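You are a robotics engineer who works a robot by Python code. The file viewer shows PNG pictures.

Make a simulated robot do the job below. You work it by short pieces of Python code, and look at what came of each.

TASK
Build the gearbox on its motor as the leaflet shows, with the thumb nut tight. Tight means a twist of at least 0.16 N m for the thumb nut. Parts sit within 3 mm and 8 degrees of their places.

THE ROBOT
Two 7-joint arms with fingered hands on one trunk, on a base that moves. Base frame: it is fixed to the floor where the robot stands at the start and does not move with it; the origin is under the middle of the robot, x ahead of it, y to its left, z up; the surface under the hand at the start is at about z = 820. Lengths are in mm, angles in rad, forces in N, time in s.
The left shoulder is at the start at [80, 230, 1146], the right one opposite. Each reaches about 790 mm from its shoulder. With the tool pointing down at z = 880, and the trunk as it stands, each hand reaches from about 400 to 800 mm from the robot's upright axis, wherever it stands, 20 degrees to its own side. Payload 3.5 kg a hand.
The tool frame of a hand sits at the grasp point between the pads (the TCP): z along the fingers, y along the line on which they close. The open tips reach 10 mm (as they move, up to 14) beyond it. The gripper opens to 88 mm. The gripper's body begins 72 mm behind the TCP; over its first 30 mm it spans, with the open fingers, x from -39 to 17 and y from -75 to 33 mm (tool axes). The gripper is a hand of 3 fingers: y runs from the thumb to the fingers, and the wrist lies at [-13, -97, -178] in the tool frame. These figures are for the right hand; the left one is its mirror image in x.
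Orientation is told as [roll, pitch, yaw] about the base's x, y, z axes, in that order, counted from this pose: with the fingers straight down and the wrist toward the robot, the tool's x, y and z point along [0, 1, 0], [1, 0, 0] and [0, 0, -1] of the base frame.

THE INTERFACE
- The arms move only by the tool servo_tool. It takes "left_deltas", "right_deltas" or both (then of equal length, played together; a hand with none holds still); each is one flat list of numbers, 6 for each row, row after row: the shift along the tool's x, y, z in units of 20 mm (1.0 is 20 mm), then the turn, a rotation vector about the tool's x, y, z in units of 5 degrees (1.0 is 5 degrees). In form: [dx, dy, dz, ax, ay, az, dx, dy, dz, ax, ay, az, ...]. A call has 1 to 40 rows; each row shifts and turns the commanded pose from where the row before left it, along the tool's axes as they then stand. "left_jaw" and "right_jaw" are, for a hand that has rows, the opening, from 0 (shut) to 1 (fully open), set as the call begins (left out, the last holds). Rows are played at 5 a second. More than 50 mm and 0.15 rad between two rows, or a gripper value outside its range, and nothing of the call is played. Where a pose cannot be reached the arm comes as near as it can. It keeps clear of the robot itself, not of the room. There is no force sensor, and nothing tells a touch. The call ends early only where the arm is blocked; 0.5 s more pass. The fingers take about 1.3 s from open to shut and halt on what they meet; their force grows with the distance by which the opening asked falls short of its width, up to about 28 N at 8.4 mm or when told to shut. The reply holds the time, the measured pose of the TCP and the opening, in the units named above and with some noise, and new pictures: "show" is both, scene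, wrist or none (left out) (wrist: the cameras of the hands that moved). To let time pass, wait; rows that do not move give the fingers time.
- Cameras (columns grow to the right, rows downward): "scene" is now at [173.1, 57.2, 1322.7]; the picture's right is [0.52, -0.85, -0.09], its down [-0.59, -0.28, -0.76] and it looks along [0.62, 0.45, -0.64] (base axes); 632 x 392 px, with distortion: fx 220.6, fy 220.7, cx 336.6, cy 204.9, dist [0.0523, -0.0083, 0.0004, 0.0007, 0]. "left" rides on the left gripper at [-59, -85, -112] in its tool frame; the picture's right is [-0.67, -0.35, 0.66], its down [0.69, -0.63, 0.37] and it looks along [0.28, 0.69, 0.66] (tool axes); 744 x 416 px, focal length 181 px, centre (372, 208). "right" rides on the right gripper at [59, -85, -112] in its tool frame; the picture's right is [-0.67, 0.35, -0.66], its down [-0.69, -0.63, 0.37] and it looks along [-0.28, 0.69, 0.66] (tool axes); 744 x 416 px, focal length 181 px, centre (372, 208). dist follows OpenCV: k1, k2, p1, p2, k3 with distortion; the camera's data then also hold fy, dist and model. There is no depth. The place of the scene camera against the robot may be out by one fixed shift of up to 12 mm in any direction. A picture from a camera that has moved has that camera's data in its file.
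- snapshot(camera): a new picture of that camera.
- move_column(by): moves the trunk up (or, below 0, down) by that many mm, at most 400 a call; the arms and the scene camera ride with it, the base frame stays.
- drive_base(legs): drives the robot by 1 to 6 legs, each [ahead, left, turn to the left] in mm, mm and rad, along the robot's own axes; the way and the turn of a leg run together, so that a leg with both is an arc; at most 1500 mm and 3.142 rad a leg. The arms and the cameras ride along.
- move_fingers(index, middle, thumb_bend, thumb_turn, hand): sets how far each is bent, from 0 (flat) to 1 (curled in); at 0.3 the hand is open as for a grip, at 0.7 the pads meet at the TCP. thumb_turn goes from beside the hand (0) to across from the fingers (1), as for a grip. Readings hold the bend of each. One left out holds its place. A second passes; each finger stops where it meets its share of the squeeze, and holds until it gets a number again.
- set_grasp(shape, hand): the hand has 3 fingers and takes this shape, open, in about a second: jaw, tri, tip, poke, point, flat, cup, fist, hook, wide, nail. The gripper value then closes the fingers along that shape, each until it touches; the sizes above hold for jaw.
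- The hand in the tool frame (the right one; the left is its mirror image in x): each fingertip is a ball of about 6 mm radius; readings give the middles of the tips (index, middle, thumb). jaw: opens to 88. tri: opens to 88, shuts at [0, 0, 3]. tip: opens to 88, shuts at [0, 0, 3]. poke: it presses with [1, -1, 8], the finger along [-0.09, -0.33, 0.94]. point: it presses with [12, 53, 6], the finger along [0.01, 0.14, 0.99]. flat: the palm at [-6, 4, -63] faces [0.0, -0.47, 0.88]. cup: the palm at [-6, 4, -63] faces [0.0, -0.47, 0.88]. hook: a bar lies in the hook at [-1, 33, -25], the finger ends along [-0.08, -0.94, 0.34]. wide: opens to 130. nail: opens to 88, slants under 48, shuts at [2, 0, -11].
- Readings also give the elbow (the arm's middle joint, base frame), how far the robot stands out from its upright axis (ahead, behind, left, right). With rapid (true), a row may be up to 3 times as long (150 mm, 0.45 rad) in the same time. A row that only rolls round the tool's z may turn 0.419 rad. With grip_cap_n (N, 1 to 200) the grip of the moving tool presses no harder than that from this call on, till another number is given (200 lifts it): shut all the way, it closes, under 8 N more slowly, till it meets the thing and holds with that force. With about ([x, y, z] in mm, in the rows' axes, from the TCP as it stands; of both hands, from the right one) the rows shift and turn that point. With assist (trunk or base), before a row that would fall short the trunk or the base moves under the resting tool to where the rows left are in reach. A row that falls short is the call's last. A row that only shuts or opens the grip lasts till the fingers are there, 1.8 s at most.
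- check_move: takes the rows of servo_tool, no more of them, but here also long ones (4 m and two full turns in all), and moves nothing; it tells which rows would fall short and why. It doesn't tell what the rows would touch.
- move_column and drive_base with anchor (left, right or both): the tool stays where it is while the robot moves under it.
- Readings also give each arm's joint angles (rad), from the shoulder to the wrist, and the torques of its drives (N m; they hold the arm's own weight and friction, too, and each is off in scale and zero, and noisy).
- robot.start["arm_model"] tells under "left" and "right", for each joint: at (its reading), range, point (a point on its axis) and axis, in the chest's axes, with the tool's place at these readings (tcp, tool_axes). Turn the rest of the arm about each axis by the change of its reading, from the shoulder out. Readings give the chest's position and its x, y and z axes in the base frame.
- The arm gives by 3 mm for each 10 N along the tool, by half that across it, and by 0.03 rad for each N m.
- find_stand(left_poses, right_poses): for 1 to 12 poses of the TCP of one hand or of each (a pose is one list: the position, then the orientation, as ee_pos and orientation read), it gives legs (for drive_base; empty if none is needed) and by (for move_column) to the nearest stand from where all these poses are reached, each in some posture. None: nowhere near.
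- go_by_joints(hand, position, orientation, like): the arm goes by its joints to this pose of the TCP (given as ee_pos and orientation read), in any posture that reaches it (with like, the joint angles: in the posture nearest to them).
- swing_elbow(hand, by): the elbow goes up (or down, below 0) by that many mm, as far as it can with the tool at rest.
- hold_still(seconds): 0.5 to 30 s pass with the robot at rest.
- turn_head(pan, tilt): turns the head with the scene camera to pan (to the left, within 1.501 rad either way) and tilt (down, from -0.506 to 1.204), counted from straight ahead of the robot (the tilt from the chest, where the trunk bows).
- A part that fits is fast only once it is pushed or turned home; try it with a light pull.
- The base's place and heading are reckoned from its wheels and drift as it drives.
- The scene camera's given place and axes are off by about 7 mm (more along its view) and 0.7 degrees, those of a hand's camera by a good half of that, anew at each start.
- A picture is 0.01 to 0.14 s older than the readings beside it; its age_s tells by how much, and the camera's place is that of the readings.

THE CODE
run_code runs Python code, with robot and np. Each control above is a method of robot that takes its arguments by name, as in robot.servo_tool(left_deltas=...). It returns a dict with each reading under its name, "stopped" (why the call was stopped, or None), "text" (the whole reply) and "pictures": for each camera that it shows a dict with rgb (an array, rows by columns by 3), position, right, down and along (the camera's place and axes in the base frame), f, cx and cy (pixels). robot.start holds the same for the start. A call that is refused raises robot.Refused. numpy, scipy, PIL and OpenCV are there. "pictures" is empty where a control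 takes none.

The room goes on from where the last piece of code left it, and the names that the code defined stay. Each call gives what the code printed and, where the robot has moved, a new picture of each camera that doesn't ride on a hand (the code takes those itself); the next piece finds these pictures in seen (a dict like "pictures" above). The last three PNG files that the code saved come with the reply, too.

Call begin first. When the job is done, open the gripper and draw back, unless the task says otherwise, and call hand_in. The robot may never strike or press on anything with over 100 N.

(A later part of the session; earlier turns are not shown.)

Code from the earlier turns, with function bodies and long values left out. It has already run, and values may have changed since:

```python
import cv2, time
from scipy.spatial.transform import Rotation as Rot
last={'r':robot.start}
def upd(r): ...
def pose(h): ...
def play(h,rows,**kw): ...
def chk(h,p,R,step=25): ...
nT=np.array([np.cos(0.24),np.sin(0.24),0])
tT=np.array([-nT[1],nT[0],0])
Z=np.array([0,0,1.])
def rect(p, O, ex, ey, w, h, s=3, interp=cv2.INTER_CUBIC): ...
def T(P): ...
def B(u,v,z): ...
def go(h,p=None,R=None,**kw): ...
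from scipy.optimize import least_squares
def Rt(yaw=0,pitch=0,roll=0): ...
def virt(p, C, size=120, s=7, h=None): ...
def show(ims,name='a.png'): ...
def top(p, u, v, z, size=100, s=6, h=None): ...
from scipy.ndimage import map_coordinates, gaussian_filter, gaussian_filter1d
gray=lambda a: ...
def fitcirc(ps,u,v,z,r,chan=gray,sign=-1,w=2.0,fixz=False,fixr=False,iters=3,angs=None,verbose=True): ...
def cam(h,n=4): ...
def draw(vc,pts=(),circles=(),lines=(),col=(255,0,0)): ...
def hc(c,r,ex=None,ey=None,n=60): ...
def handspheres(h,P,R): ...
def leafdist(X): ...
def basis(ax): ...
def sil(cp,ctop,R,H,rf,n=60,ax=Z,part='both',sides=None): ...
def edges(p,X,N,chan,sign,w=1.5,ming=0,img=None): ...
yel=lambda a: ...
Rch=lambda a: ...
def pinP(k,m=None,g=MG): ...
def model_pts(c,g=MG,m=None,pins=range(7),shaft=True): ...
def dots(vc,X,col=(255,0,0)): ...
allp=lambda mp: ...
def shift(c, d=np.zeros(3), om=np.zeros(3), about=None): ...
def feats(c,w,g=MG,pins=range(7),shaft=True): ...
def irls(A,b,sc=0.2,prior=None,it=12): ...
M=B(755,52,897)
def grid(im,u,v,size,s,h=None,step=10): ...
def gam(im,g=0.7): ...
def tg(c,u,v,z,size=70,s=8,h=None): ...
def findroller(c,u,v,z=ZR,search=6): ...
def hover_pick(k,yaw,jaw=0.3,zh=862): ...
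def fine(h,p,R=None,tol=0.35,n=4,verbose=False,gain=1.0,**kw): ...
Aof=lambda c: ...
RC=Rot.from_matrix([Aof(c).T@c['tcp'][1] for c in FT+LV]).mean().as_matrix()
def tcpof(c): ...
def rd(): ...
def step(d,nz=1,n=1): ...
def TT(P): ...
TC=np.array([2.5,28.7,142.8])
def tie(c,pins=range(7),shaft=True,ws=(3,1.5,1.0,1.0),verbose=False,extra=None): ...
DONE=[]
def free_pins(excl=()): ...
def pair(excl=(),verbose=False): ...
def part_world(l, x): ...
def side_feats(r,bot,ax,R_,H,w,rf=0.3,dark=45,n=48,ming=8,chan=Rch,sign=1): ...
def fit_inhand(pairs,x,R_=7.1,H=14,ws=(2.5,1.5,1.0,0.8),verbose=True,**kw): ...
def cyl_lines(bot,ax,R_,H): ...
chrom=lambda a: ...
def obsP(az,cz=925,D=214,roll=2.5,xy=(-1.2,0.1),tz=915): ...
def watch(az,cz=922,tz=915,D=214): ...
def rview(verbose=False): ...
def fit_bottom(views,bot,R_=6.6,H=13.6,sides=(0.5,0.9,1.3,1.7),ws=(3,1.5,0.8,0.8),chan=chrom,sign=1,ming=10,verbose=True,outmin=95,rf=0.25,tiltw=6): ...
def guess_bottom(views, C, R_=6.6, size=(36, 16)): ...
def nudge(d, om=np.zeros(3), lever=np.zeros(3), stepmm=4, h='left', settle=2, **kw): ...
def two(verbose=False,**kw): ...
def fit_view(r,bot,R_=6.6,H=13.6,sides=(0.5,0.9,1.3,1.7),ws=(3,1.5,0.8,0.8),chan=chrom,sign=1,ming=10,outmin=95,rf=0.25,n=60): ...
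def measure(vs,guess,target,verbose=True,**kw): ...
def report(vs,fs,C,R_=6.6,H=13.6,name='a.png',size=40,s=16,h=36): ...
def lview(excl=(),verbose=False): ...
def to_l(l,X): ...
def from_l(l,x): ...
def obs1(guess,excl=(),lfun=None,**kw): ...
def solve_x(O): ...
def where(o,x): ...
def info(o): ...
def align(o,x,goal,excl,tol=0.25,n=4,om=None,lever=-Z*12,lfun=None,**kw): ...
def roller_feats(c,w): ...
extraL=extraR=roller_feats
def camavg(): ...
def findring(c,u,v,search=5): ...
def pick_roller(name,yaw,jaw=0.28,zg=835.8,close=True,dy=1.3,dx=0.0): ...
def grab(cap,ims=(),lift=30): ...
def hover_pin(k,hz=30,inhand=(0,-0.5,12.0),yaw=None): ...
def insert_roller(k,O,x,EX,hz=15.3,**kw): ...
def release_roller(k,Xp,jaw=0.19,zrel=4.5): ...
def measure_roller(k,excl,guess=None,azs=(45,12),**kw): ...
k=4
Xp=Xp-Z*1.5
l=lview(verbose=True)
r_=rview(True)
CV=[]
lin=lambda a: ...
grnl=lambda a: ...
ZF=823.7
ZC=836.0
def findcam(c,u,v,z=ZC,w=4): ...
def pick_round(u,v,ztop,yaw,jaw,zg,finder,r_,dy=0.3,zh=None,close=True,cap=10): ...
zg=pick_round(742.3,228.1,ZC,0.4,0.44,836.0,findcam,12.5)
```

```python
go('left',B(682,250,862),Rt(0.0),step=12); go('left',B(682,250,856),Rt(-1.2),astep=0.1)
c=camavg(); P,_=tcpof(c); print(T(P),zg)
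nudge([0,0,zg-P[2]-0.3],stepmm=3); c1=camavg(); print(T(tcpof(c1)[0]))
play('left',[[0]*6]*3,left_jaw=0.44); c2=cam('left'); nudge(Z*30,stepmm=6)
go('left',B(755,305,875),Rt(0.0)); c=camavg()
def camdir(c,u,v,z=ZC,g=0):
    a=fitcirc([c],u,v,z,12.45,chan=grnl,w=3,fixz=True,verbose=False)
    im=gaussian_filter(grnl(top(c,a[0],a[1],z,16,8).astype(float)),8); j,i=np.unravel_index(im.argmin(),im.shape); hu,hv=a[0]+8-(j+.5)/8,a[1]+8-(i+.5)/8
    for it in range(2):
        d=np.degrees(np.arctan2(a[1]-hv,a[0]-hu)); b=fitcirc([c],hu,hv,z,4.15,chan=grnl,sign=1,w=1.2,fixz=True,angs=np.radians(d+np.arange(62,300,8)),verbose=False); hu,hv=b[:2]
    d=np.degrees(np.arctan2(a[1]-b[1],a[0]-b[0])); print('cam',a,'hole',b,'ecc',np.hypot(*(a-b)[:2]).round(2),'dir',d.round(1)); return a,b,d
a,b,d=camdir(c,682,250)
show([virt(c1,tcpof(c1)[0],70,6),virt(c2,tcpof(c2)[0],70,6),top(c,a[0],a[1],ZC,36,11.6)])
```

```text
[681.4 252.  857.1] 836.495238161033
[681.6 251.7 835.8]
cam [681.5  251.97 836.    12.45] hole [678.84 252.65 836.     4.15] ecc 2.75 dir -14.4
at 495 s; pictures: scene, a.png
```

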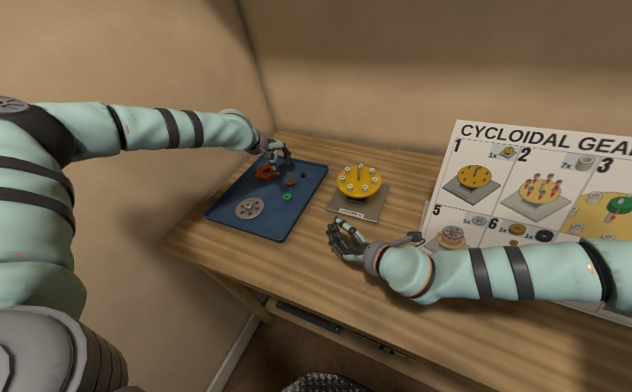

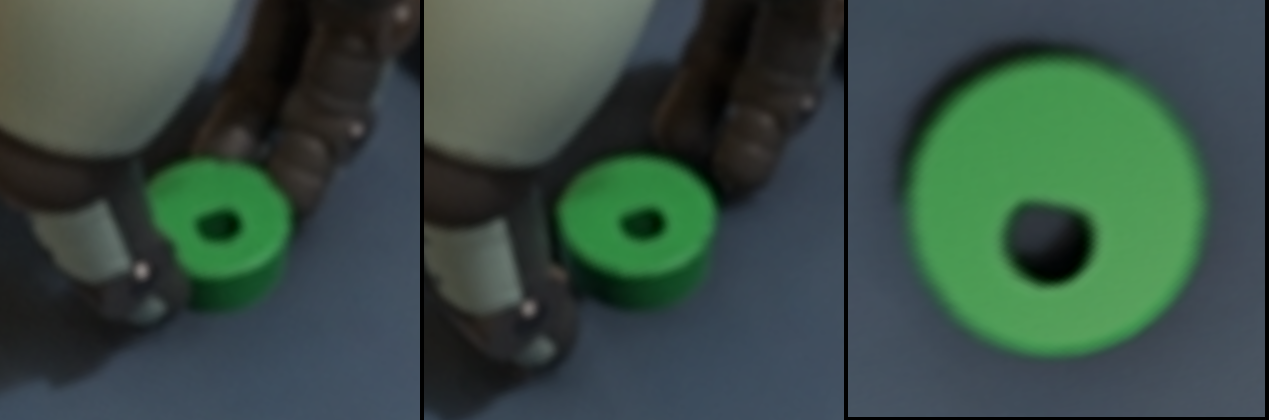

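```python
def flatdir(c,b,d,z=ZC):
    # direction of the flat's normal from the straight edge
    h=B(b[0],b[1],z)
    for it in range(3):
        n=np.cos(np.radians(d))*nT+np.sin(np.radians(d))*tT; t_=np.cross(Z,n); s=np.linspace(-1.6,1.6,9)
        X=h+n*3.15+s[:,None]*t_; t,ok,gm=edges(c,X,np.tile(n,(9,1)),grnl,1,0.9)
        sl,ic=np.polyfit(s[ok],t[ok],1); d-=np.degrees(np.arctan(sl))
    print('  flat',round(d,1),'dist',round(3.15+ic,2)); return d
flatdir(c,b,d)
for cc in CV[:2]:
    a_,b_,d_=camdir(cc,742.3,228); flatdir(cc,b_,d_)
go('left',B(700,335,875),Rt(0.9)); c2=camavg(); a2,b2,d2=camdir(c2,682,251); flatdir(c2,b2,d2)
zg=pick_round(681.5,252,ZC,1.0,0.44,834.9,findcam,12.5,dy=0.2)
```

```text
flat -9.9 dist 3.23
cam [742.03 228.05 836.    12.44] hole [741.95 225.17 836.     4.14] ecc 2.88 dir 88.4
  flat 84.4 dist 3.24
cam [743.1  228.26 836.    12.4 ] hole [743.04 225.41 836.     4.12] ecc 2.85 dir 88.6
  flat 84.3 dist 3.22
cam [681.8  251.31 836.    12.48] hole [678.95 252.1  836.     4.14] ecc 2.96 dir -15.4
  flat -11.3 dist 3.23
found [682.6 249.7 836. ] tcp [682.6 251.  854.6] elbow [ 426.3  339.8 1176.3]
in tool [-0.07 -1.94 -0.99] z 835.0
width 20.7 18.7 [[-6.8, 13.5, 3.3], [8.0, 16.4, 2.9], [0.7, -17.5, 1.7]]
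at 508 s; pictures: scene, p.png
```

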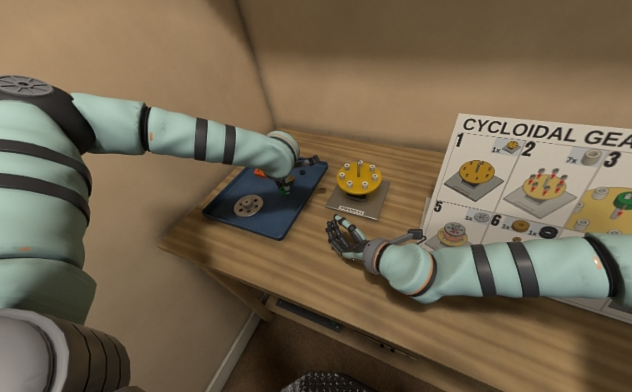

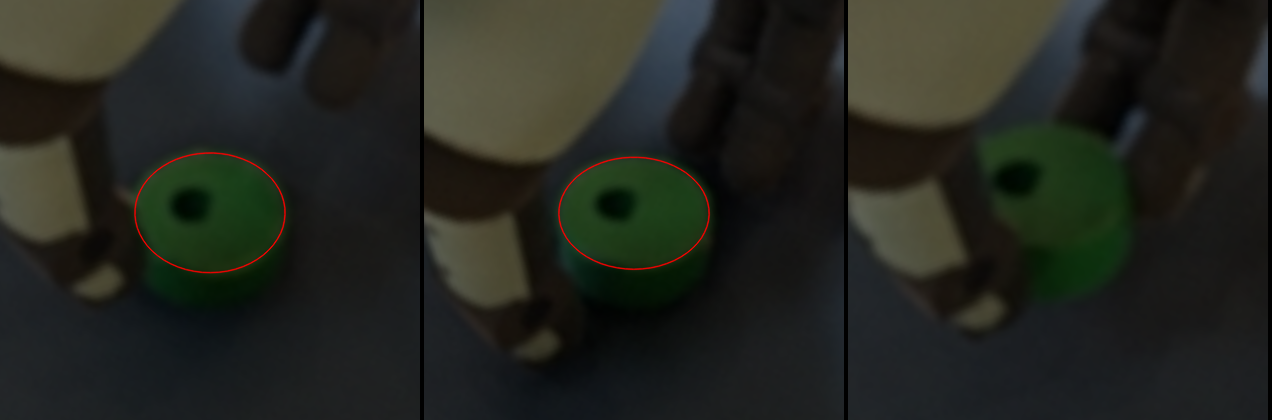

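```python
CY=1.0+np.radians(-89+10.5); print(CY)
go('left',B(690,220,900),Rt(0.3)); go('left',B(700,150,950),Rt(CY)); go('left',B(705,112,938),Rt(CY),step=12)
upd(robot.hold_still(seconds=0.5)); l=lview(); r1=rview(); P,R=tcpof(l)
go('left',B(705,112,938),Rt(CY+0.7),step=12); upd(robot.hold_still(seconds=0.5)); l2=lview(); r2=rview()
go('left',B(705,112,938),Rt(CY-0.7),step=12); upd(robot.hold_still(seconds=0.5)); l3=lview(); r3=rview()
print(last['r']['left_gripper_width'],last['r']['left_fingertips'])
show([virt(c,P-Z*5,50,11,36) for c in (r2,r1,r3)],'a.png')
show([virt(c,tcpof(c)[0]-Z*3,50,11) for c in (l2,l,l3)],'b.png')
```

```text
-0.3700834628155487
18.1 [[-7.1, 12.1, 2.3], [7.0, 16.0, 1.4], [0.6, -16.7, 3.1]]
at 518 s; pictures: scene, a.png, b.png
```

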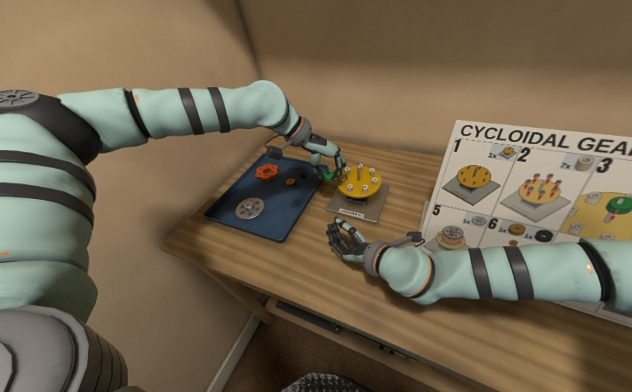

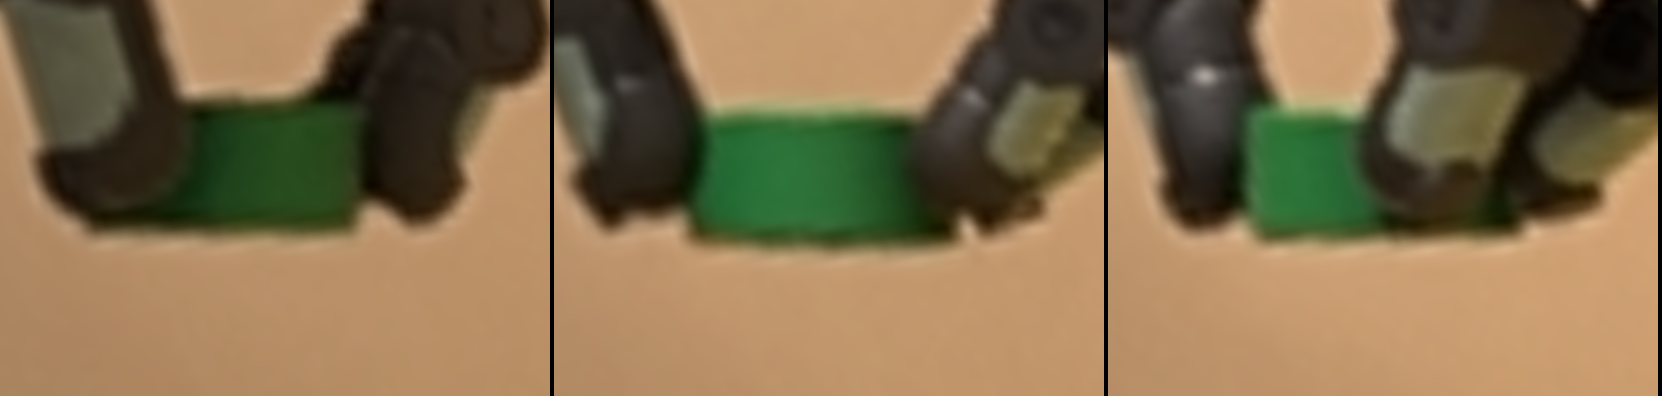

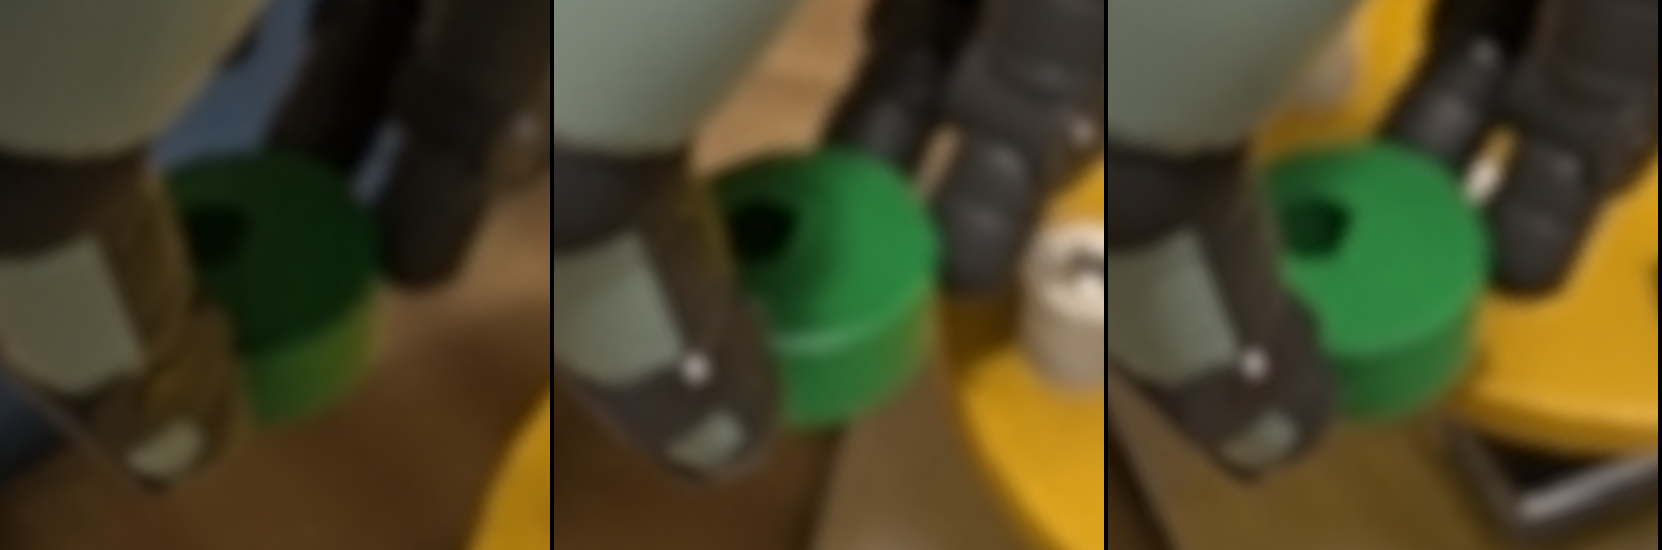

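```python
l3=cam('left',10); P,R=tcpof(l3); zt=P[2]+1.3
print(T(P))
vis=np.radians(np.degrees(CY-0.7)+np.arange(-150,70,6))
a=fitcirc([l3],*T(P)[:2],zt,12.45,chan=grnl,w=3,fixz=True,fixr=True,angs=vis)
g=np.radians(np.degrees(CY-0.7)-67.8)
b=fitcirc([l3],a[0]-2.9*np.cos(g),a[1]-2.9*np.sin(g),zt,4.15,chan=grnl,sign=1,w=1.2,fixz=True,fixr=True,angs=g+np.radians(np.r_[np.arange(62,150,6),np.arange(215,300,6)]))
print('ecc',np.hypot(*(a-b)[:2]),'dir in tool',np.degrees(np.arctan2(a[1]-b[1],a[0]-b[0])-(CY-0.7)))
im1=top(l3,a[0],a[1],zt,36,14)
# underside: raise the cam and tip it a little towards the right camera
go('left',B(705,112,990),Rt(-0.6)); 
dv=B(np.cos(1.0),np.sin(1.0),0); Rtip=Rot.from_rotvec(np.cross(Z,dv)*0.45).as_matrix()@Rt(-0.6)
print(chk('left',B(680,40,990),Rtip)[:100], [T(c) for c,r in handspheres('left',B(680,40,990),Rtip)])
show([im1])
```

```text
[702.1 112.2 939.5]
u,v,z,r [703.46 115.17 940.79  12.45] n [32] mad 0.21
u,v,z,r [706.53 117.18 940.79   4.15] n [16] mad 0.08
ecc 3.6700679001797956 dir in tool -85.4652076426181
every row is in reach
left fingertips at the last pose, as now bent (base frame): [[660.0, 188.0, 99 [array([680.,  40., 990.]), array([ 696.5,   47.2, 1021.6]), array([ 686.8,   78.1, 1056. ]), array([ 666.8,  120.8, 1093.9]), array([ 648.3,  169.3, 1143.4]), array([ 605.9,   85. , 1115.4])]
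at 519 s; pictures: scene, a.png
```

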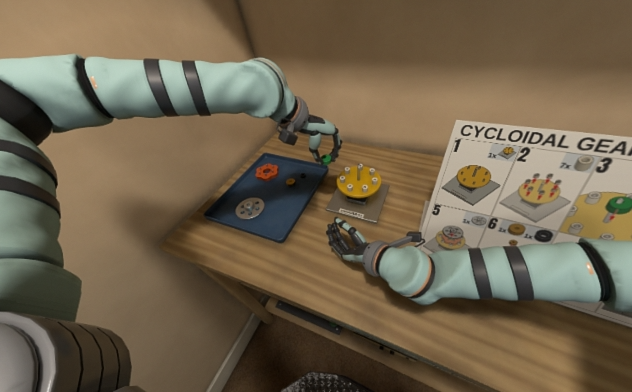

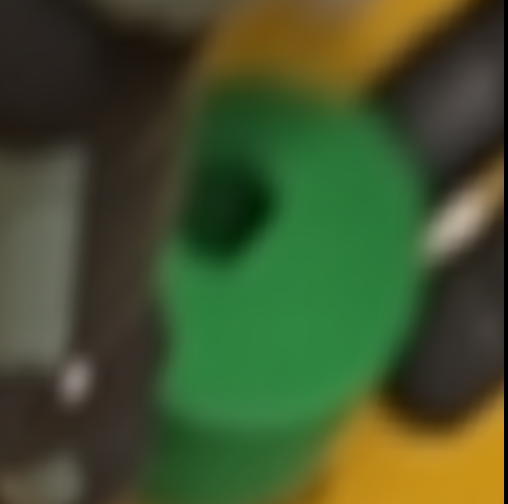

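```python
go('left',B(680,40,985),Rtip,step=20,astep=0.1); upd(robot.hold_still(seconds=0.5))
r_=cam('right',8); l=cam('left',3); P,R=tcpof(l)
def under(r_,P,R,zb,size=44,s=14):
    # view of the plane z_tool=zb; up = tool y, right = tool x (as seen from below)
    return rect(r_,P+R@np.array([-size/2,size/2,zb]),R[:,0],-R[:,1],size,size,s)
show([virt(r_,P,60,10),under(r_,P,R,10.3)])
```

```text
at 521 s; pictures: scene, a.png
```

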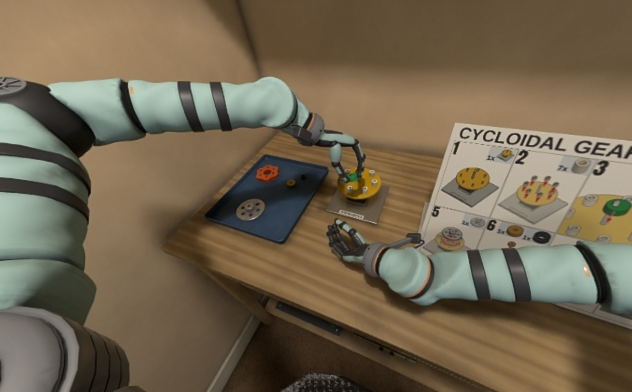

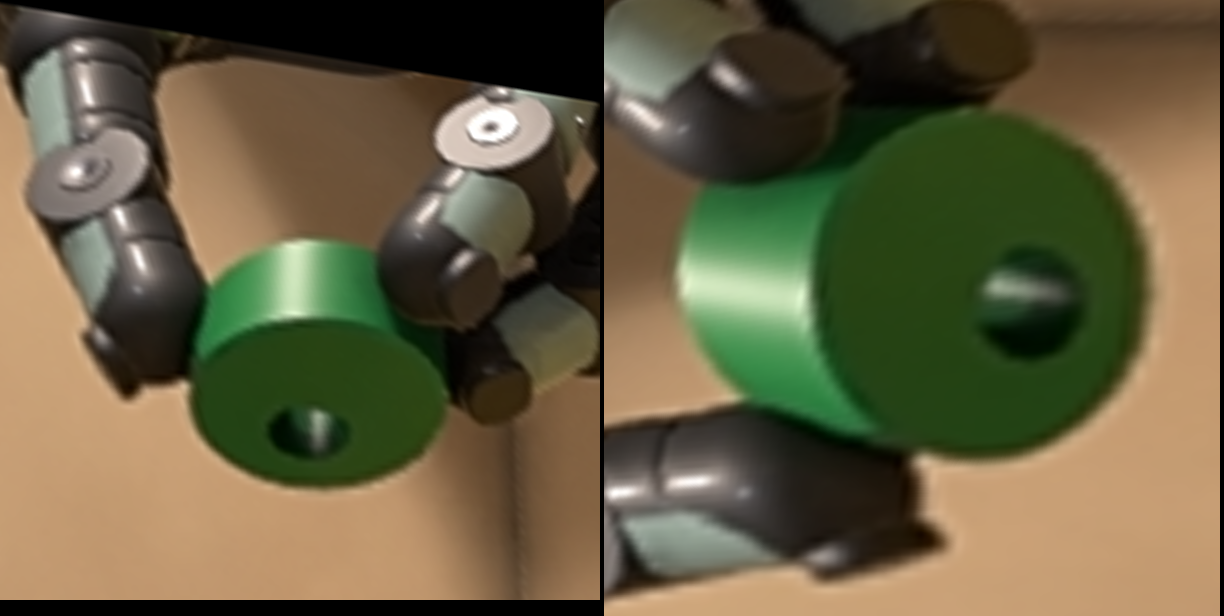

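```python
im=under(r_,P,R,10.3,44,14).astype(np.float32)
def radial(im,c,r,angs,w,chan,sign):
    g=chan(im); t=np.arange(-w,w,0.5); out=[]
    for a in angs:
        d=np.array([np.cos(a),-np.sin(a)]); v=map_coordinates(g,[c[1]+d[1]*(r+t),c[0]+d[0]*(r+t)],order=1); gr=gaussian_filter1d(v,5,order=1)*sign
        out.append(c+d*(r+t[gr.argmax()]))
    return np.array(out)
c0=np.array([983-604,285.5])
po=np.vstack([radial(im,c0,170,np.radians(np.r_[-80:85:5]),16,lambda a:a[...,0],1),radial(im,c0,168,np.radians(np.r_[140:225:5]),12,lambda a:a[...,1],1)])
el=cv2.fitEllipse(po.astype(np.float32)); print(el)
ph=radial(im,np.array([1028-604,302.]),54,np.radians(np.r_[0:360:6]),12,lambda a:(a[...,1]-a[...,2]),1)
imd=np.ascontiguousarray(im.astype(np.uint8))
for p_ in np.vstack([po,ph]): cv2.circle(imd,(int(p_[0]),int(p_[1])),1,(255,0,0),-1)
# undo the ellipse
(cx,cy),(a1,a2),an=el; Rm=Rot.from_euler('z',an,degrees=True).as_matrix()[:2,:2]; Sx=Rm@np.diag([max(a1,a2)/a1,max(a1,a2)/a2])@Rm.T
q=((ph-[cx,cy])@Sx.T)/14*[1,-1]
def fD(x):
    n=np.array([np.cos(x[2]),np.sin(x[2])]); d=q-x[:2]; return np.maximum(np.linalg.norm(d,axis=1)-x[3],d@n-(x[3]-0.92))
s=least_squares(fD,[3,-1,np.radians(160),4.1],loss='cauchy',f_scale=0.1); print(s.x,'ecc dir',90-np.degrees(np.arctan2(-s.x[1],-s.x[0])),'flat dir',90-np.degrees(s.x[2]))
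go('left',B(705,130,990),Rt(-0.32))
ims=[imd]; E=[]
for az in (45,33,20):
    watch(az); r2=tie(cam('right',8),pins=[],extra=extraR); v=virt(r2,M+Z*28,12,20,24); g=gray(v['rgb'].astype(float)).mean(0); gr=gaussian_filter1d(g,3,order=1)
    le=gr[:80].argmin(); re=160+gr[160:].argmax(); mid=100+gr[100:re-18].argmax(); d=TT(M-r2['position']); azr=np.degrees(np.arctan2(d[1],d[0]))
    print(round(azr,1),(np.array([le,mid,re])-119.5)/20, 'edge angle',azr+180+np.degrees(np.arcsin((mid-(le+76.5))/20/3.95))); ims.append(v['rgb'])
watch(45); show(ims)
```

```text
((375.77734375, 287.230224609375), (339.35125732421875, 346.4609375), 13.682747840881348)
[ 3.49 -1.08  2.87  3.84] ecc dir -72.7239799675927 flat dir -74.20877126912839
45.2 [-3.88 -0.17  3.83] edge angle 223.34706559917998
32.7 [-3.73 -0.97  3.77] edge angle 196.88029296790978
20.3 [-3.77  1.88  3.48] edge angle 227.81607414611273
at 528 s; pictures: scene, a.png
```

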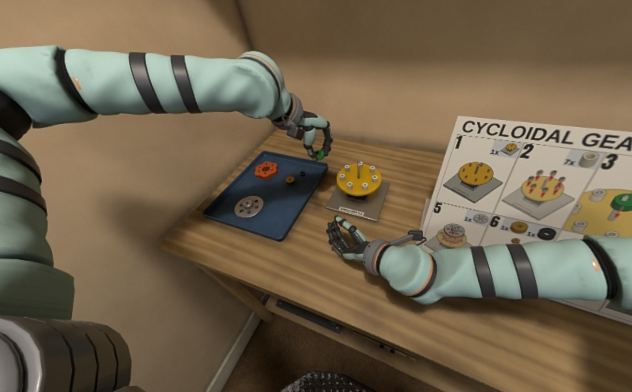

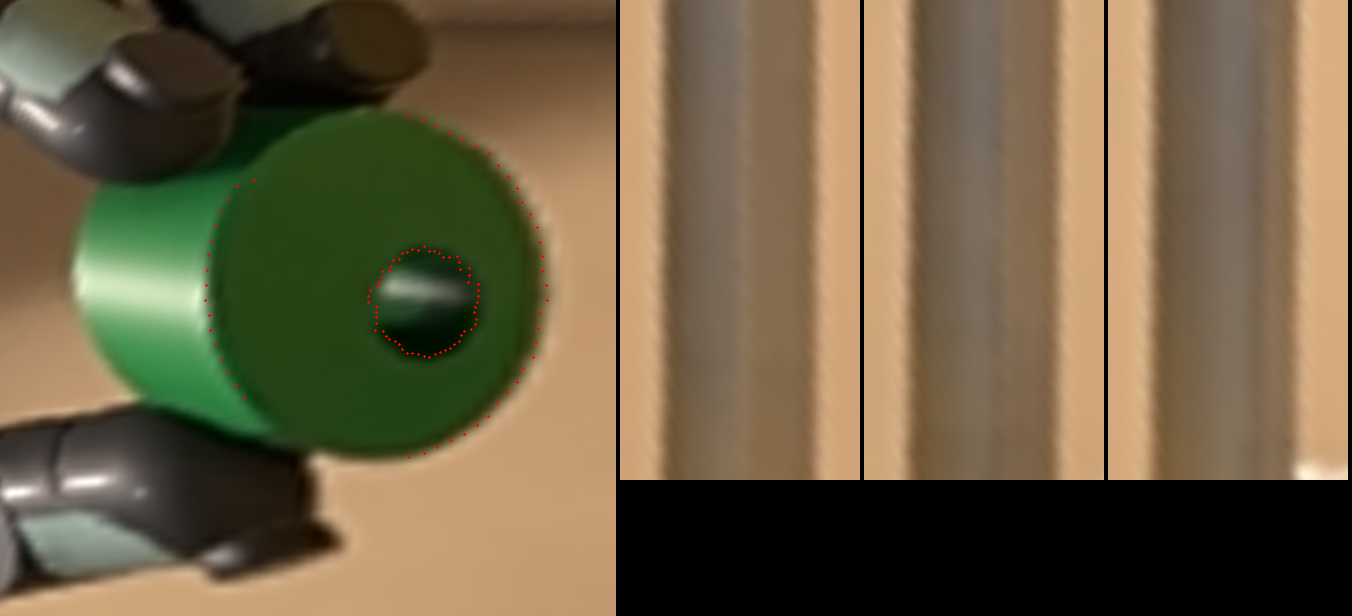

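```python
CY=-0.315; ECC=2.9*(-tT); CG=M+ECC
WK=dict(cz=945,tz=928)
def measure2(guess,target,azs=(45,12),name='m.png',size=50,s=10,H=11.5,C=None,**kw):
    watch(azs[0],**WK); kw['H']=H
    O=[obs1(guess,(),**kw)]; g=O[0]['f']['bot']; watch(azs[1],**WK); O.append(obs1(g,(),**kw)); watch(azs[0],**WK); O.append(obs1(g,(),**kw))
    x,miss=solve_x(O); X,_=where(O[-1],x); print('miss',miss,[info(o) for o in O],'off',TT(X-target),'in tool',RC.T@(x-TC))
    report([o['r'] for o in O],[o['f'] for o in O],X if C is None else C,R_=kw.get('R_',6.6),H=H,size=size,s=s,name=name,h=int(size*0.8))
    return O,x
go('left',CG+Z*85-B(1.2,1.0,0),Rt(CY)); go('left',CG+Z*69-B(1.2,1.0,0),Rt(CY),step=8); upd(robot.hold_still(seconds=0.5))
l=lview(verbose=True); P,R=tcpof(l)
CK=dict(R_=12.4,rf=0.5,sides=(0.7,1.0,1.3,1.6),n=80)
O,x=measure2(P+R@np.array([0,-1,10.3]),CG,**CK)
```

```text
tie left [ 0.7  1.9 -1.2] [0.02 0.06 0.27] 213 inl 126 0.22
miss [0.36, 0.5, 0.2] [(1.6, 12.32, 4, 2), (2.0, 12.33, 8, 8), (1.0, 12.36, 6, 0)] off [-0.68  5.92 58.31] in tool [ 3.99 -0.7  10.47]
at 535 s; pictures: scene, m.png
```

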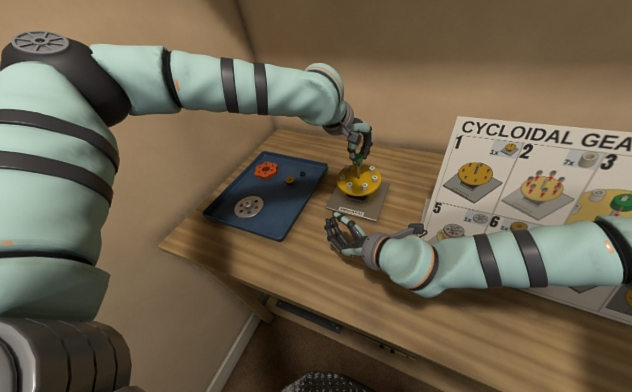

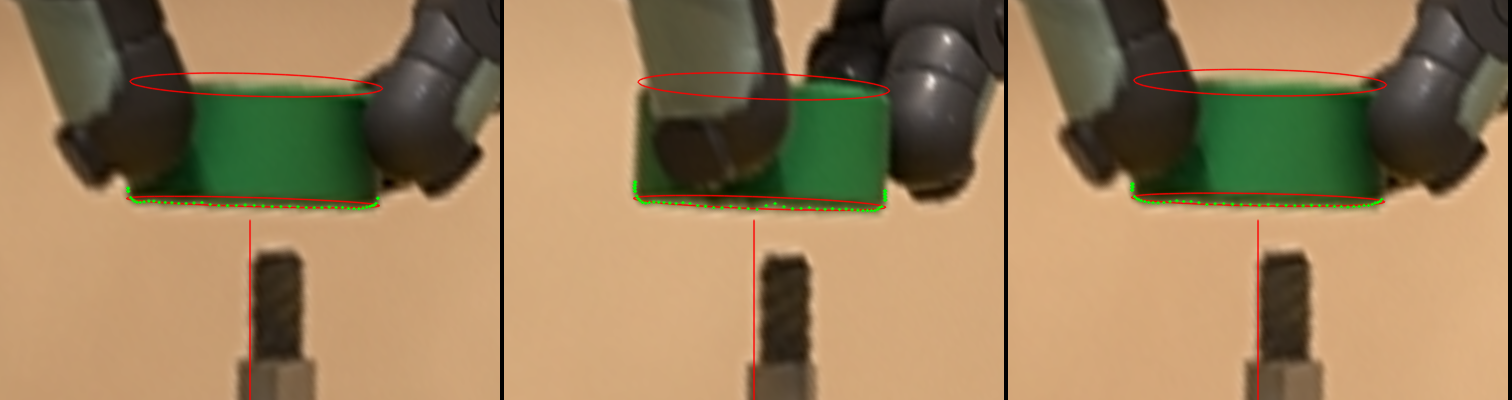

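```python
def roller_feats(c,w):
    out=[]
    for k_ in DONE:
        if c['hand']=='right':
            X,N=sil(c['position'],pinP(k_)+Z*13.7,6.7,13.7,0.3,16,part='top',sides=[3,6,9,11]); t,ok,gm=edges(c,X,N,chrom,1,min(w,1.5),12)
            out+=[('roller',k_,X[i],N[i],t[i]) for i in np.where(ok)[0]]
        else:
            # bright top ring: outer edge and bore, in the ring's plane
            for kind,r_,sg in (('ring',7.0,-1),('bore',3.3,1)):
                a=np.linspace(0,2*np.pi,16,endpoint=False); D=np.cos(a)[:,None]*nT+np.sin(a)[:,None]*tT; X=pinP(k_)+Z*13.9+r_*D
                t,ok,gm=edges(c,X,D,lambda im:lin(im)[...,2],sg,min(w,1.3),6)
                d=X-c['position']; d/=np.linalg.norm(d,axis=1)[:,None]; N=np.cross(d,np.cross(Z,D)); N/=np.linalg.norm(N,axis=1)[:,None]; sc=(N*D).sum(1); N*=np.sign(sc)[:,None]
                if ok.sum()>=9: out+=[(kind,k_,X[i],N[i],t[i]*abs(sc[i])) for i in np.where(ok)[0]]
    return out
extraL=extraR=roller_feats
KINDS=['plate','ring','bore','roller']
def tie(c,pins=range(7),shaft=True,ws=(3,2,1.3,1.0,1.0),verbose=False,extra=None):
    c0=c; tot=np.zeros(3); pw=80
    for w in ws:
        F=feats(c,w,pins=pins,shaft=shaft)
        if extra is not None: F+=extra(c,w)
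        if w>1.6 and c['hand']=='left': F=[f_ for f_ in F if f_[0]=='plate']
        A=[np.r_[N,np.cross(X-M,N),[kd==q for q in KINDS]] for kd,_,X,N,t in F]; b=[f_[4] for f_ in F]
        pw_=300 if w>1.6 else pw
        for j in range(3):
            for sg in range(4): a=np.zeros(10); a[3+j]=pw_/2; A.append(a); b.append(-tot[j]*pw_/2)
        x,r=irls(A,b,prior=np.r_[[.1]*3,[30]*3,[8 if w<1.6 else 50,1,1,1]]); c=shift(c,x[:3],x[3:6]); tot+=x[3:6]
    c['off']=c['position']-c0['position']
    if verbose: print('tie',c['hand'],T(c['off']),tot*57.3,'bias',x[6:],len(F),'inl',int((np.abs(r)<.3).sum()),np.median(np.abs(r)).round(2))
    return c
o=O[-1]; X,_=where(o,x); om=np.cross(o['f']['lat']*np.radians(1.5),Z)
nudge(CG+Z*55.5-X,om=om,lever=-Z*10,settle=3)
for i in range(3): l=lview(verbose=True); print(TT(tcpof(l)[0]-M))
O,x=measure2(CG+Z*55.5,CG,**CK)
```

```text
tie left [ 1.9  2.1 -0.1] [ 0.31 -0.38  0.01] bias [-0.01 -0.23  0.2   0.  ] 217 inl 196 0.12
[ 1.35 -5.67 65.87]
tie left [ 1.9  2.6 -0.1] [ 0.48 -0.33  0.02] bias [-0.01 -0.24  0.2   0.  ] 217 inl 193 0.11
[ 1.36 -5.48 65.78]
tie left [ 1.4  2.  -0.2] [ 0.26 -0.23 -0.01] bias [-0.01 -0.24  0.18  0.  ] 217 inl 195 0.12
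[ 1.15 -5.67 65.95]
miss [0.18, 0.33, 0.38] [(0.9, 12.39, 4, 2), (1.2, 12.4, 8, 8), (-0.0, 12.38, 2, 0)] off [ 1.25  0.95 55.49] in tool [ 3.44 -0.96 10.79]
at 541 s; pictures: scene, m.png
```

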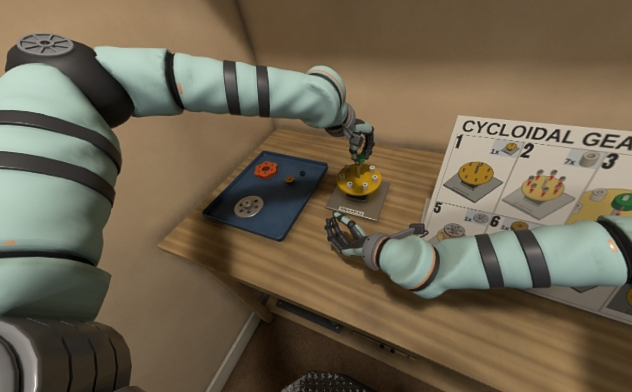

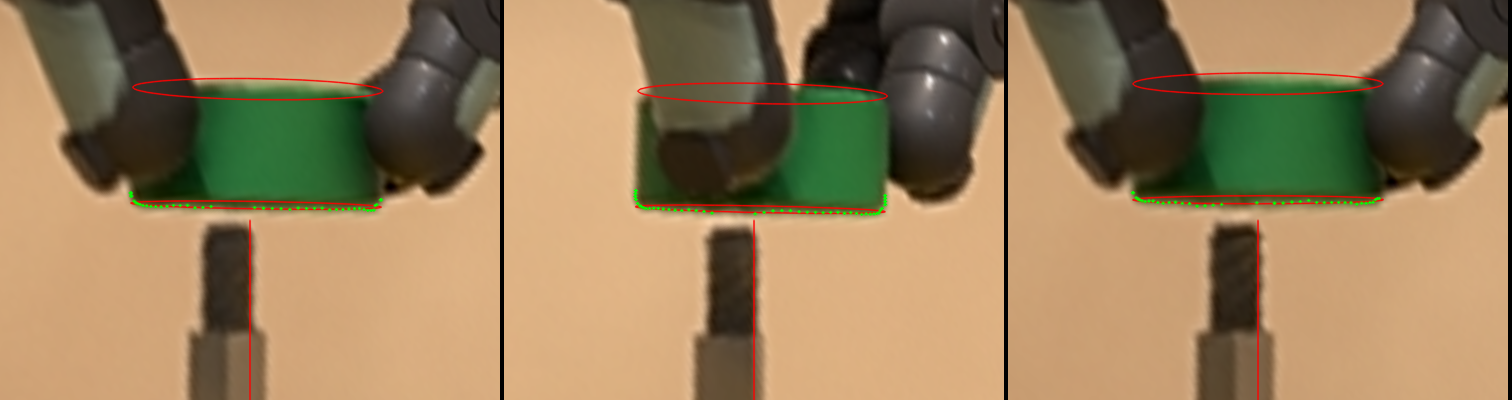

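```python
watch(15,**WK); CK['H']=11.0
o=obs1(CG+Z*55.5,(),**CK); O.append(o); x,miss=solve_x(O); print(miss)
o,X=align(o,x,CG+Z*55-0.4*tT,(),tol=0.4,n=4,**CK)
C=M+Z*48; ims=[virt(o['r'],C,44,9)]
for dz in (3,4,4):
    e=CG-0.3*tT-X; e[2]=0
    nudge(-Z*dz+0.6*e,stepmm=2); o=obs1(X-Z*dz,(),**CK); X,dd=where(o,x); print(TT(X-CG),round(dd,2),info(o)); ims.append(virt(o['r'],C,44,9))
    if dd>1.2: break
show(ims)
```

```text
[0.2, 0.4, 0.38, 0.27]
Traceback (most recent call last):
  File "code87", line 4, in <module>
    o,X=align(o,x,CG+Z*55-0.4*tT,(),tol=0.4,n=4,**CK)
        ~~~~~^^^^^^^^^^^^^^^^^^^^^^^^^^^^^^^^^^^^^^^^
TypeError: align() got multiple values for keyword argument 'n'
at 543 s; pictures: scene
```

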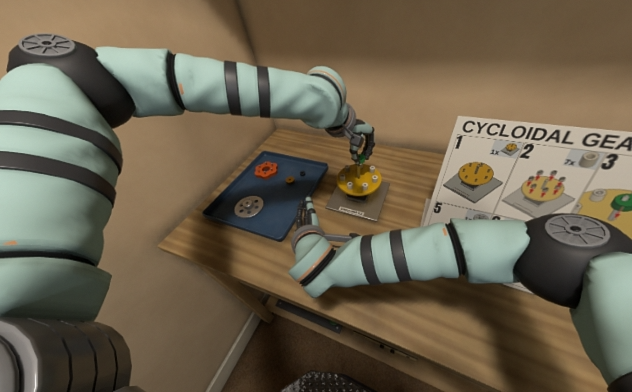

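```python
CK.pop('n')
o,X=align(o,x,CG+Z*55-0.4*tT,(),tol=0.4,n=4,**CK)
C=M+Z*48; ims=[virt(o['r'],C,44,9)]
for dz in (3,4,4):
    e=CG-0.3*tT-X; e[2]=0
    nudge(-Z*dz+0.6*e,stepmm=2); o=obs1(X-Z*dz,(),**CK); X,dd=where(o,x); print(TT(X-CG),round(dd,2),info(o)); ims.append(virt(o['r'],C,44,9))
    if dd>1.2: break
show(ims)
```

```text
align [-0.13  0.43  0.26] 0.08 (-0.0, 12.49, 9, 8)
  align [-0.41 -0.26 -0.47] 0.16 (0.1, 12.54, 8, 8)
  align [ 0.17 -0.56 -0.23] 0.1 (-0.2, 12.49, 8, 8)
  align [ 0.69  0.36 -0.11] 0.21 (0.5, 12.47, 8, 8)
[-0.03  0.56 51.93] 0.46 (0.3, 12.51, 9, 8)
[-1.03 -0.21 47.02] 0.48 (0.8, 12.54, 8, 8)
[ 0.14 -1.43 44.18] 0.43 (0.7, 12.39, 9, 8)
at 550 s; pictures: scene, a.png
```

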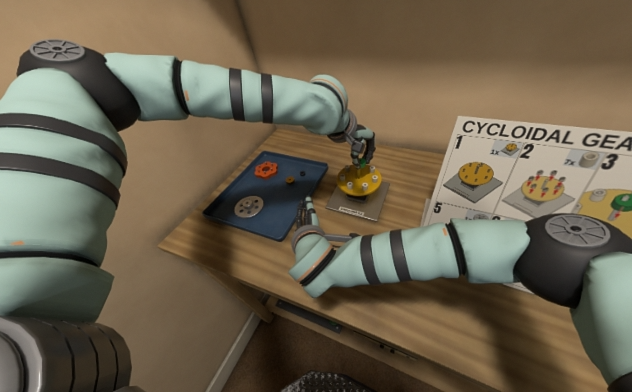

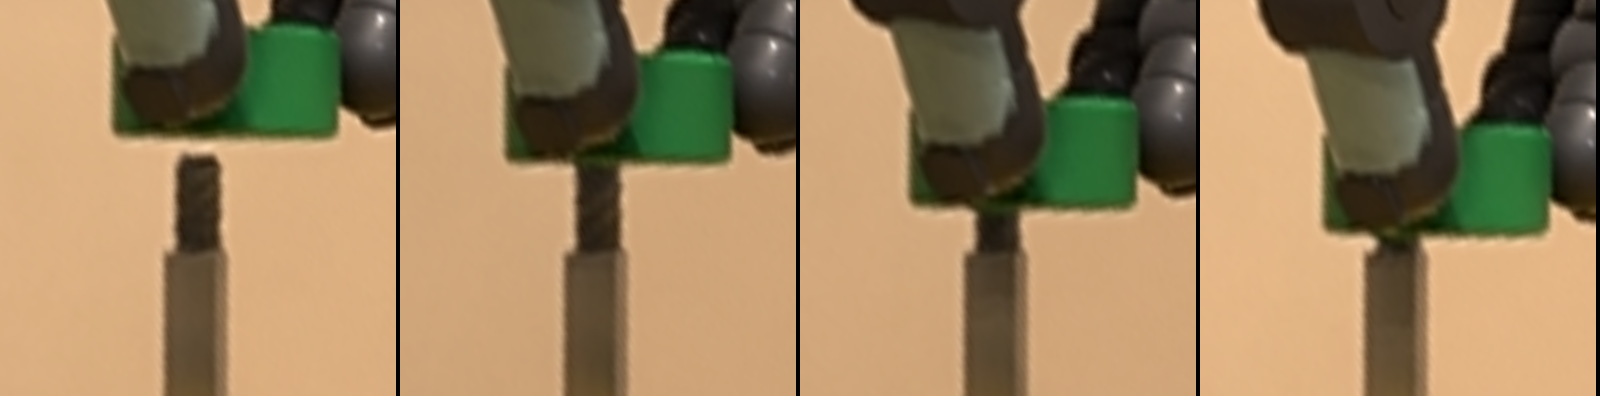

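```python
def creep(goal,x,X,tol=0.3,n=8,gain=0.6,ztol=0.6,**kw):
    o=None
    for i in range(n):
        e=goal-X
        if np.hypot(*e[:2])<tol and abs(e[2])<ztol: break
        nudge(e*gain,settle=3); o=obs1(X+e*gain,(),**kw); X,dd=where(o,x); print('  creep',TT(X-goal),round(dd,2),info(o))
    return o,X
o2,X=creep(CG+Z*43.0,x,X,**CK)
ims=[]
for dz in (1.5,1.5):
    nudge(-Z*dz,stepmm=0.75); o=obs1(X-Z*dz,(),**CK); X,dd=where(o,x); print(TT(X-CG),TT(from_l(o['l'],x)-CG),info(o)); ims.append(virt(o['r'],C,44,12))
show(ims)
```

```text
creep [0.21 0.21 0.46] 0.37 (0.9, 12.46, 8, 8)
  creep [0.21 0.19 0.44] 0.39 (0.7, 12.44, 8, 8)
[ 0.53  0.41 42.66] [ 0.61  0.14 42.93] (0.2, 12.45, 8, 8)
[-0.11  0.36 41.17] [-0.07  0.25 41.48] (0.1, 12.5, 8, 8)
at 553 s; pictures: scene, a.png
```

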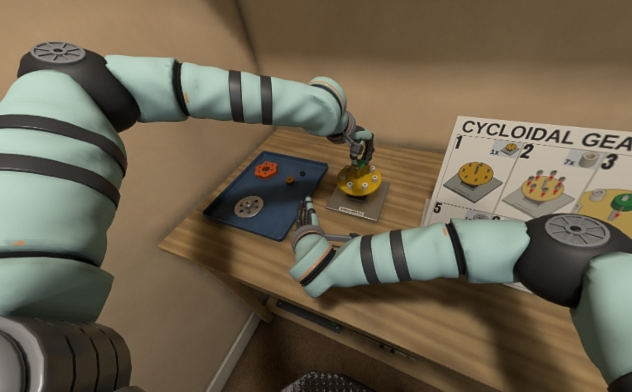

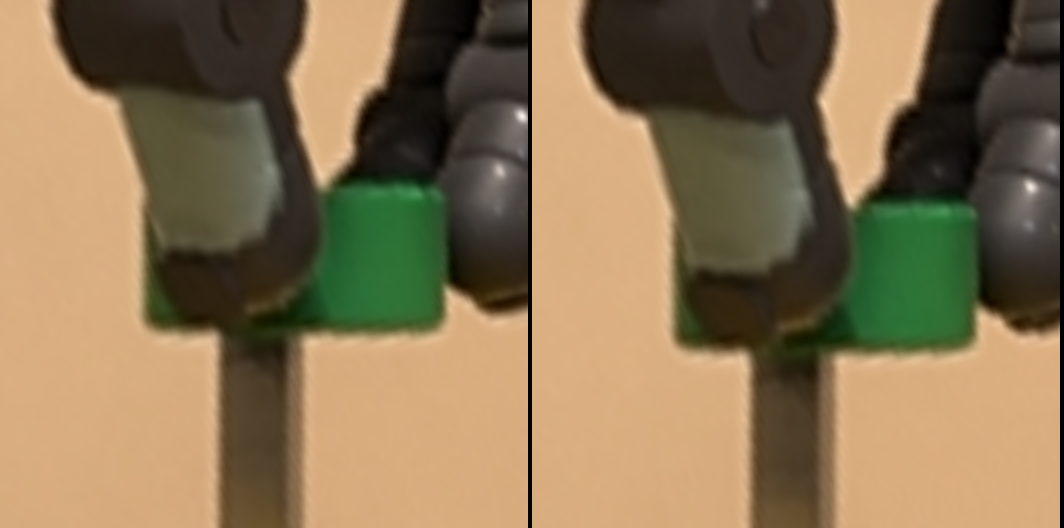

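```python
ims=[]
for dz in (2,3,4):
    z0=X[2]; nudge(-Z*dz,stepmm=1); o=obs1(X-Z*dz,(),**CK); X,dd=where(o,x); print(TT(X-CG),TT(from_l(o['l'],x)-CG),info(o),last['r']['left_fingertips']); ims.append(virt(o['r'],M+Z*42,44,11))
    if z0-X[2]<0.5*dz: break
show(ims)
```

```text
[-0.39 -0.27 39.  ] [-0.29 -0.6  39.15] (0.8, 12.47, 9, 8) [[-7.7, 12.3, 2.6], [7.6, 16.7, 3.0], [0.0, -16.1, 2.2]]
[ 0.12 -0.19 35.19] [ 0.24 -0.61 35.32] (0.5, 12.41, 9, 8) [[-7.7, 12.3, 2.6], [7.6, 16.7, 3.0], [0.0, -16.1, 2.2]]
[ 1.4   0.14 32.08] [ 1.58 -0.66 31.77] (0.3, 12.42, 9, 8) [[-6.5, 9.4, 3.3], [7.0, 16.3, 2.2], [-0.6, -16.3, 1.9]]
at 557 s; pictures: scene, a.png
```

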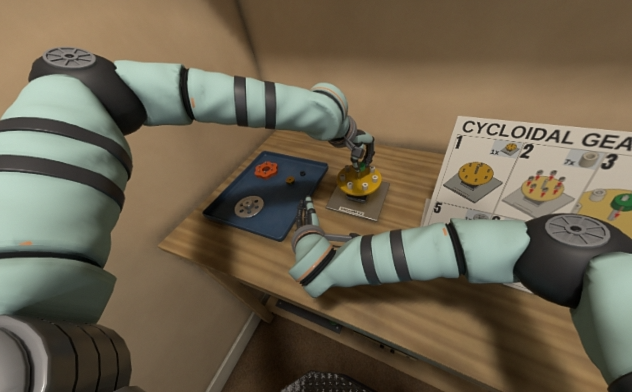

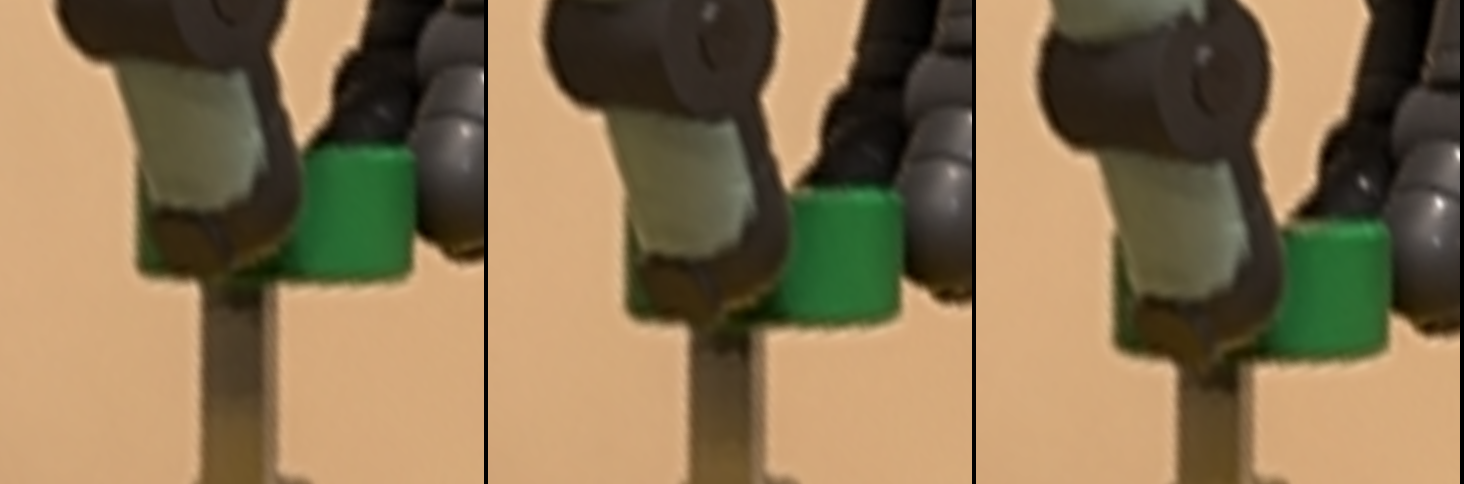

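```python
ims=[]; Xl=from_l(o['l'],x)
for zt in (24,16,10,5.5):
    e=CG+Z*zt-Xl; e[:2]*=0.6; nudge(e,stepmm=2); l=lview(); Xl=from_l(l,x); r2=rview(); print(TT(Xl-CG),last['r']['left_fingertips'],last['r']['left_gripper_width'])
    ims.append(draw(virt(r2,M+Z*20,56,7.5),lines=cyl_lines(Xl,Z,12.5,11)))
    if Xl[2]-M[2]>zt+2.5: break
show(ims,'a.png'); show([virt(l,M+Z*10,110,6)],'b.png')
```

```text
[ 0.25 -0.69 24.81] [[-6.8, 10.9, 2.6], [7.2, 16.6, 3.0], [1.5, -15.6, 2.0]] 19.4
[ 0.2  -0.15 15.23] [[-6.8, 10.9, 2.6], [7.2, 16.6, 3.0], [-0.4, -15.9, 2.3]] 17.9
[-0.64 -0.36 11.85] [[-7.1, 12.0, 3.0], [7.2, 16.6, 3.0], [-0.3, -15.0, 2.3]] 17.8
[-0.72 -0.52  4.68] [[-7.1, 12.0, 3.0], [7.2, 16.6, 3.0], [-0.3, -15.0, 2.3]] 17.9
at 562 s; pictures: scene, a.png, b.png
```

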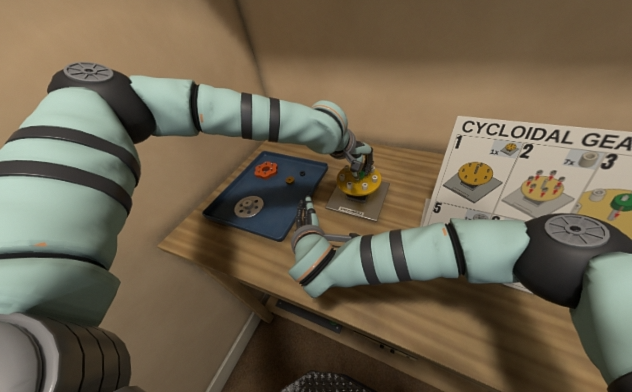

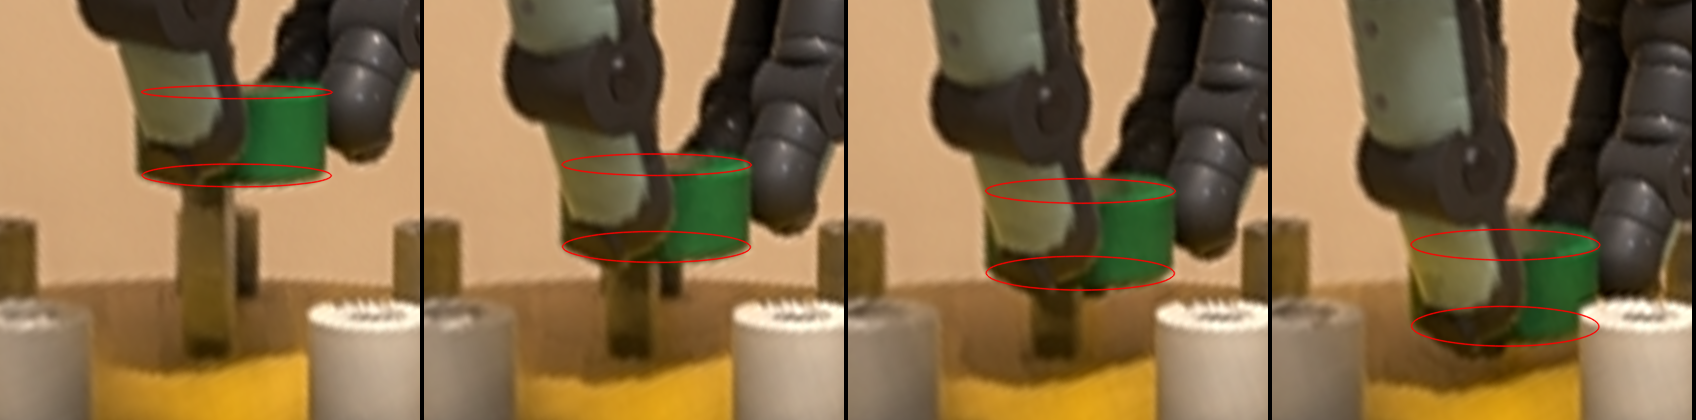

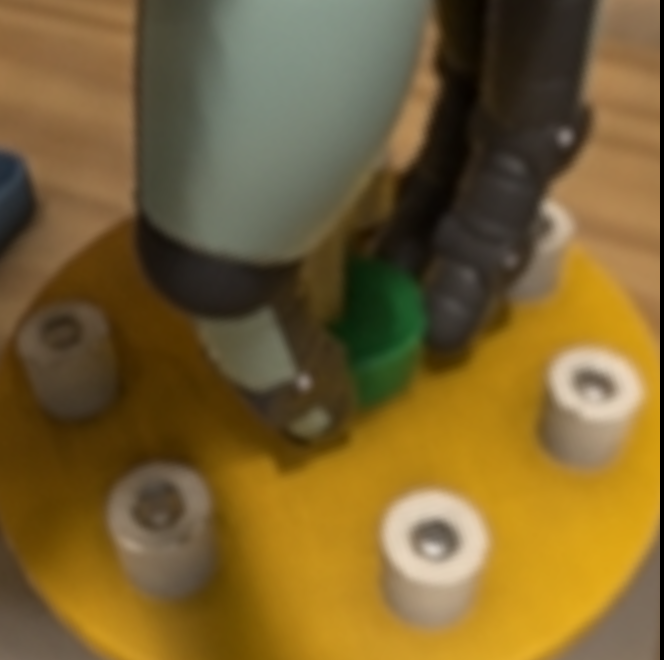

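```python
nudge(B(0.4,0.3,-1.5)); play('left',[[0]*6]*3,left_jaw=0.35); r1=rview()
nudge(Z*70,stepmm=8); r2=tie(cam('right',6),pins=[],extra=extraR)
go('left',B(790,100,985),Rt(0)); go('left',B(832,112,975),Rt(0)); upd(robot.hold_still(seconds=0.5)); l=lview(verbose=True)
zc=M[2]+11
a=fitcirc([l],755,49,zc,12.45,chan=lambda im:(lambda b:b[...,1]-b[...,0])(lin(im)),w=2,fixz=True); print(a[:2]-TT(M)[:2])
show([virt(r1,M+Z*15,56,9),draw(virt(r2,M+Z*15,56,9),lines=cyl_lines(CG,Z,12.5,11)),top(l,755,52,zc,112,4.5)])
```

```text
tie left [-0.1  1.6 -1. ] [ 0.05 -0.02  0.01] bias [ 0.02 -0.33  0.2   0.  ] 321 inl 267 0.13
u,v,z,r [756.    48.88 908.    12.85] n [42] mad 0.11
[ 1.   -3.12]
at 569 s; pictures: scene, a.png
```

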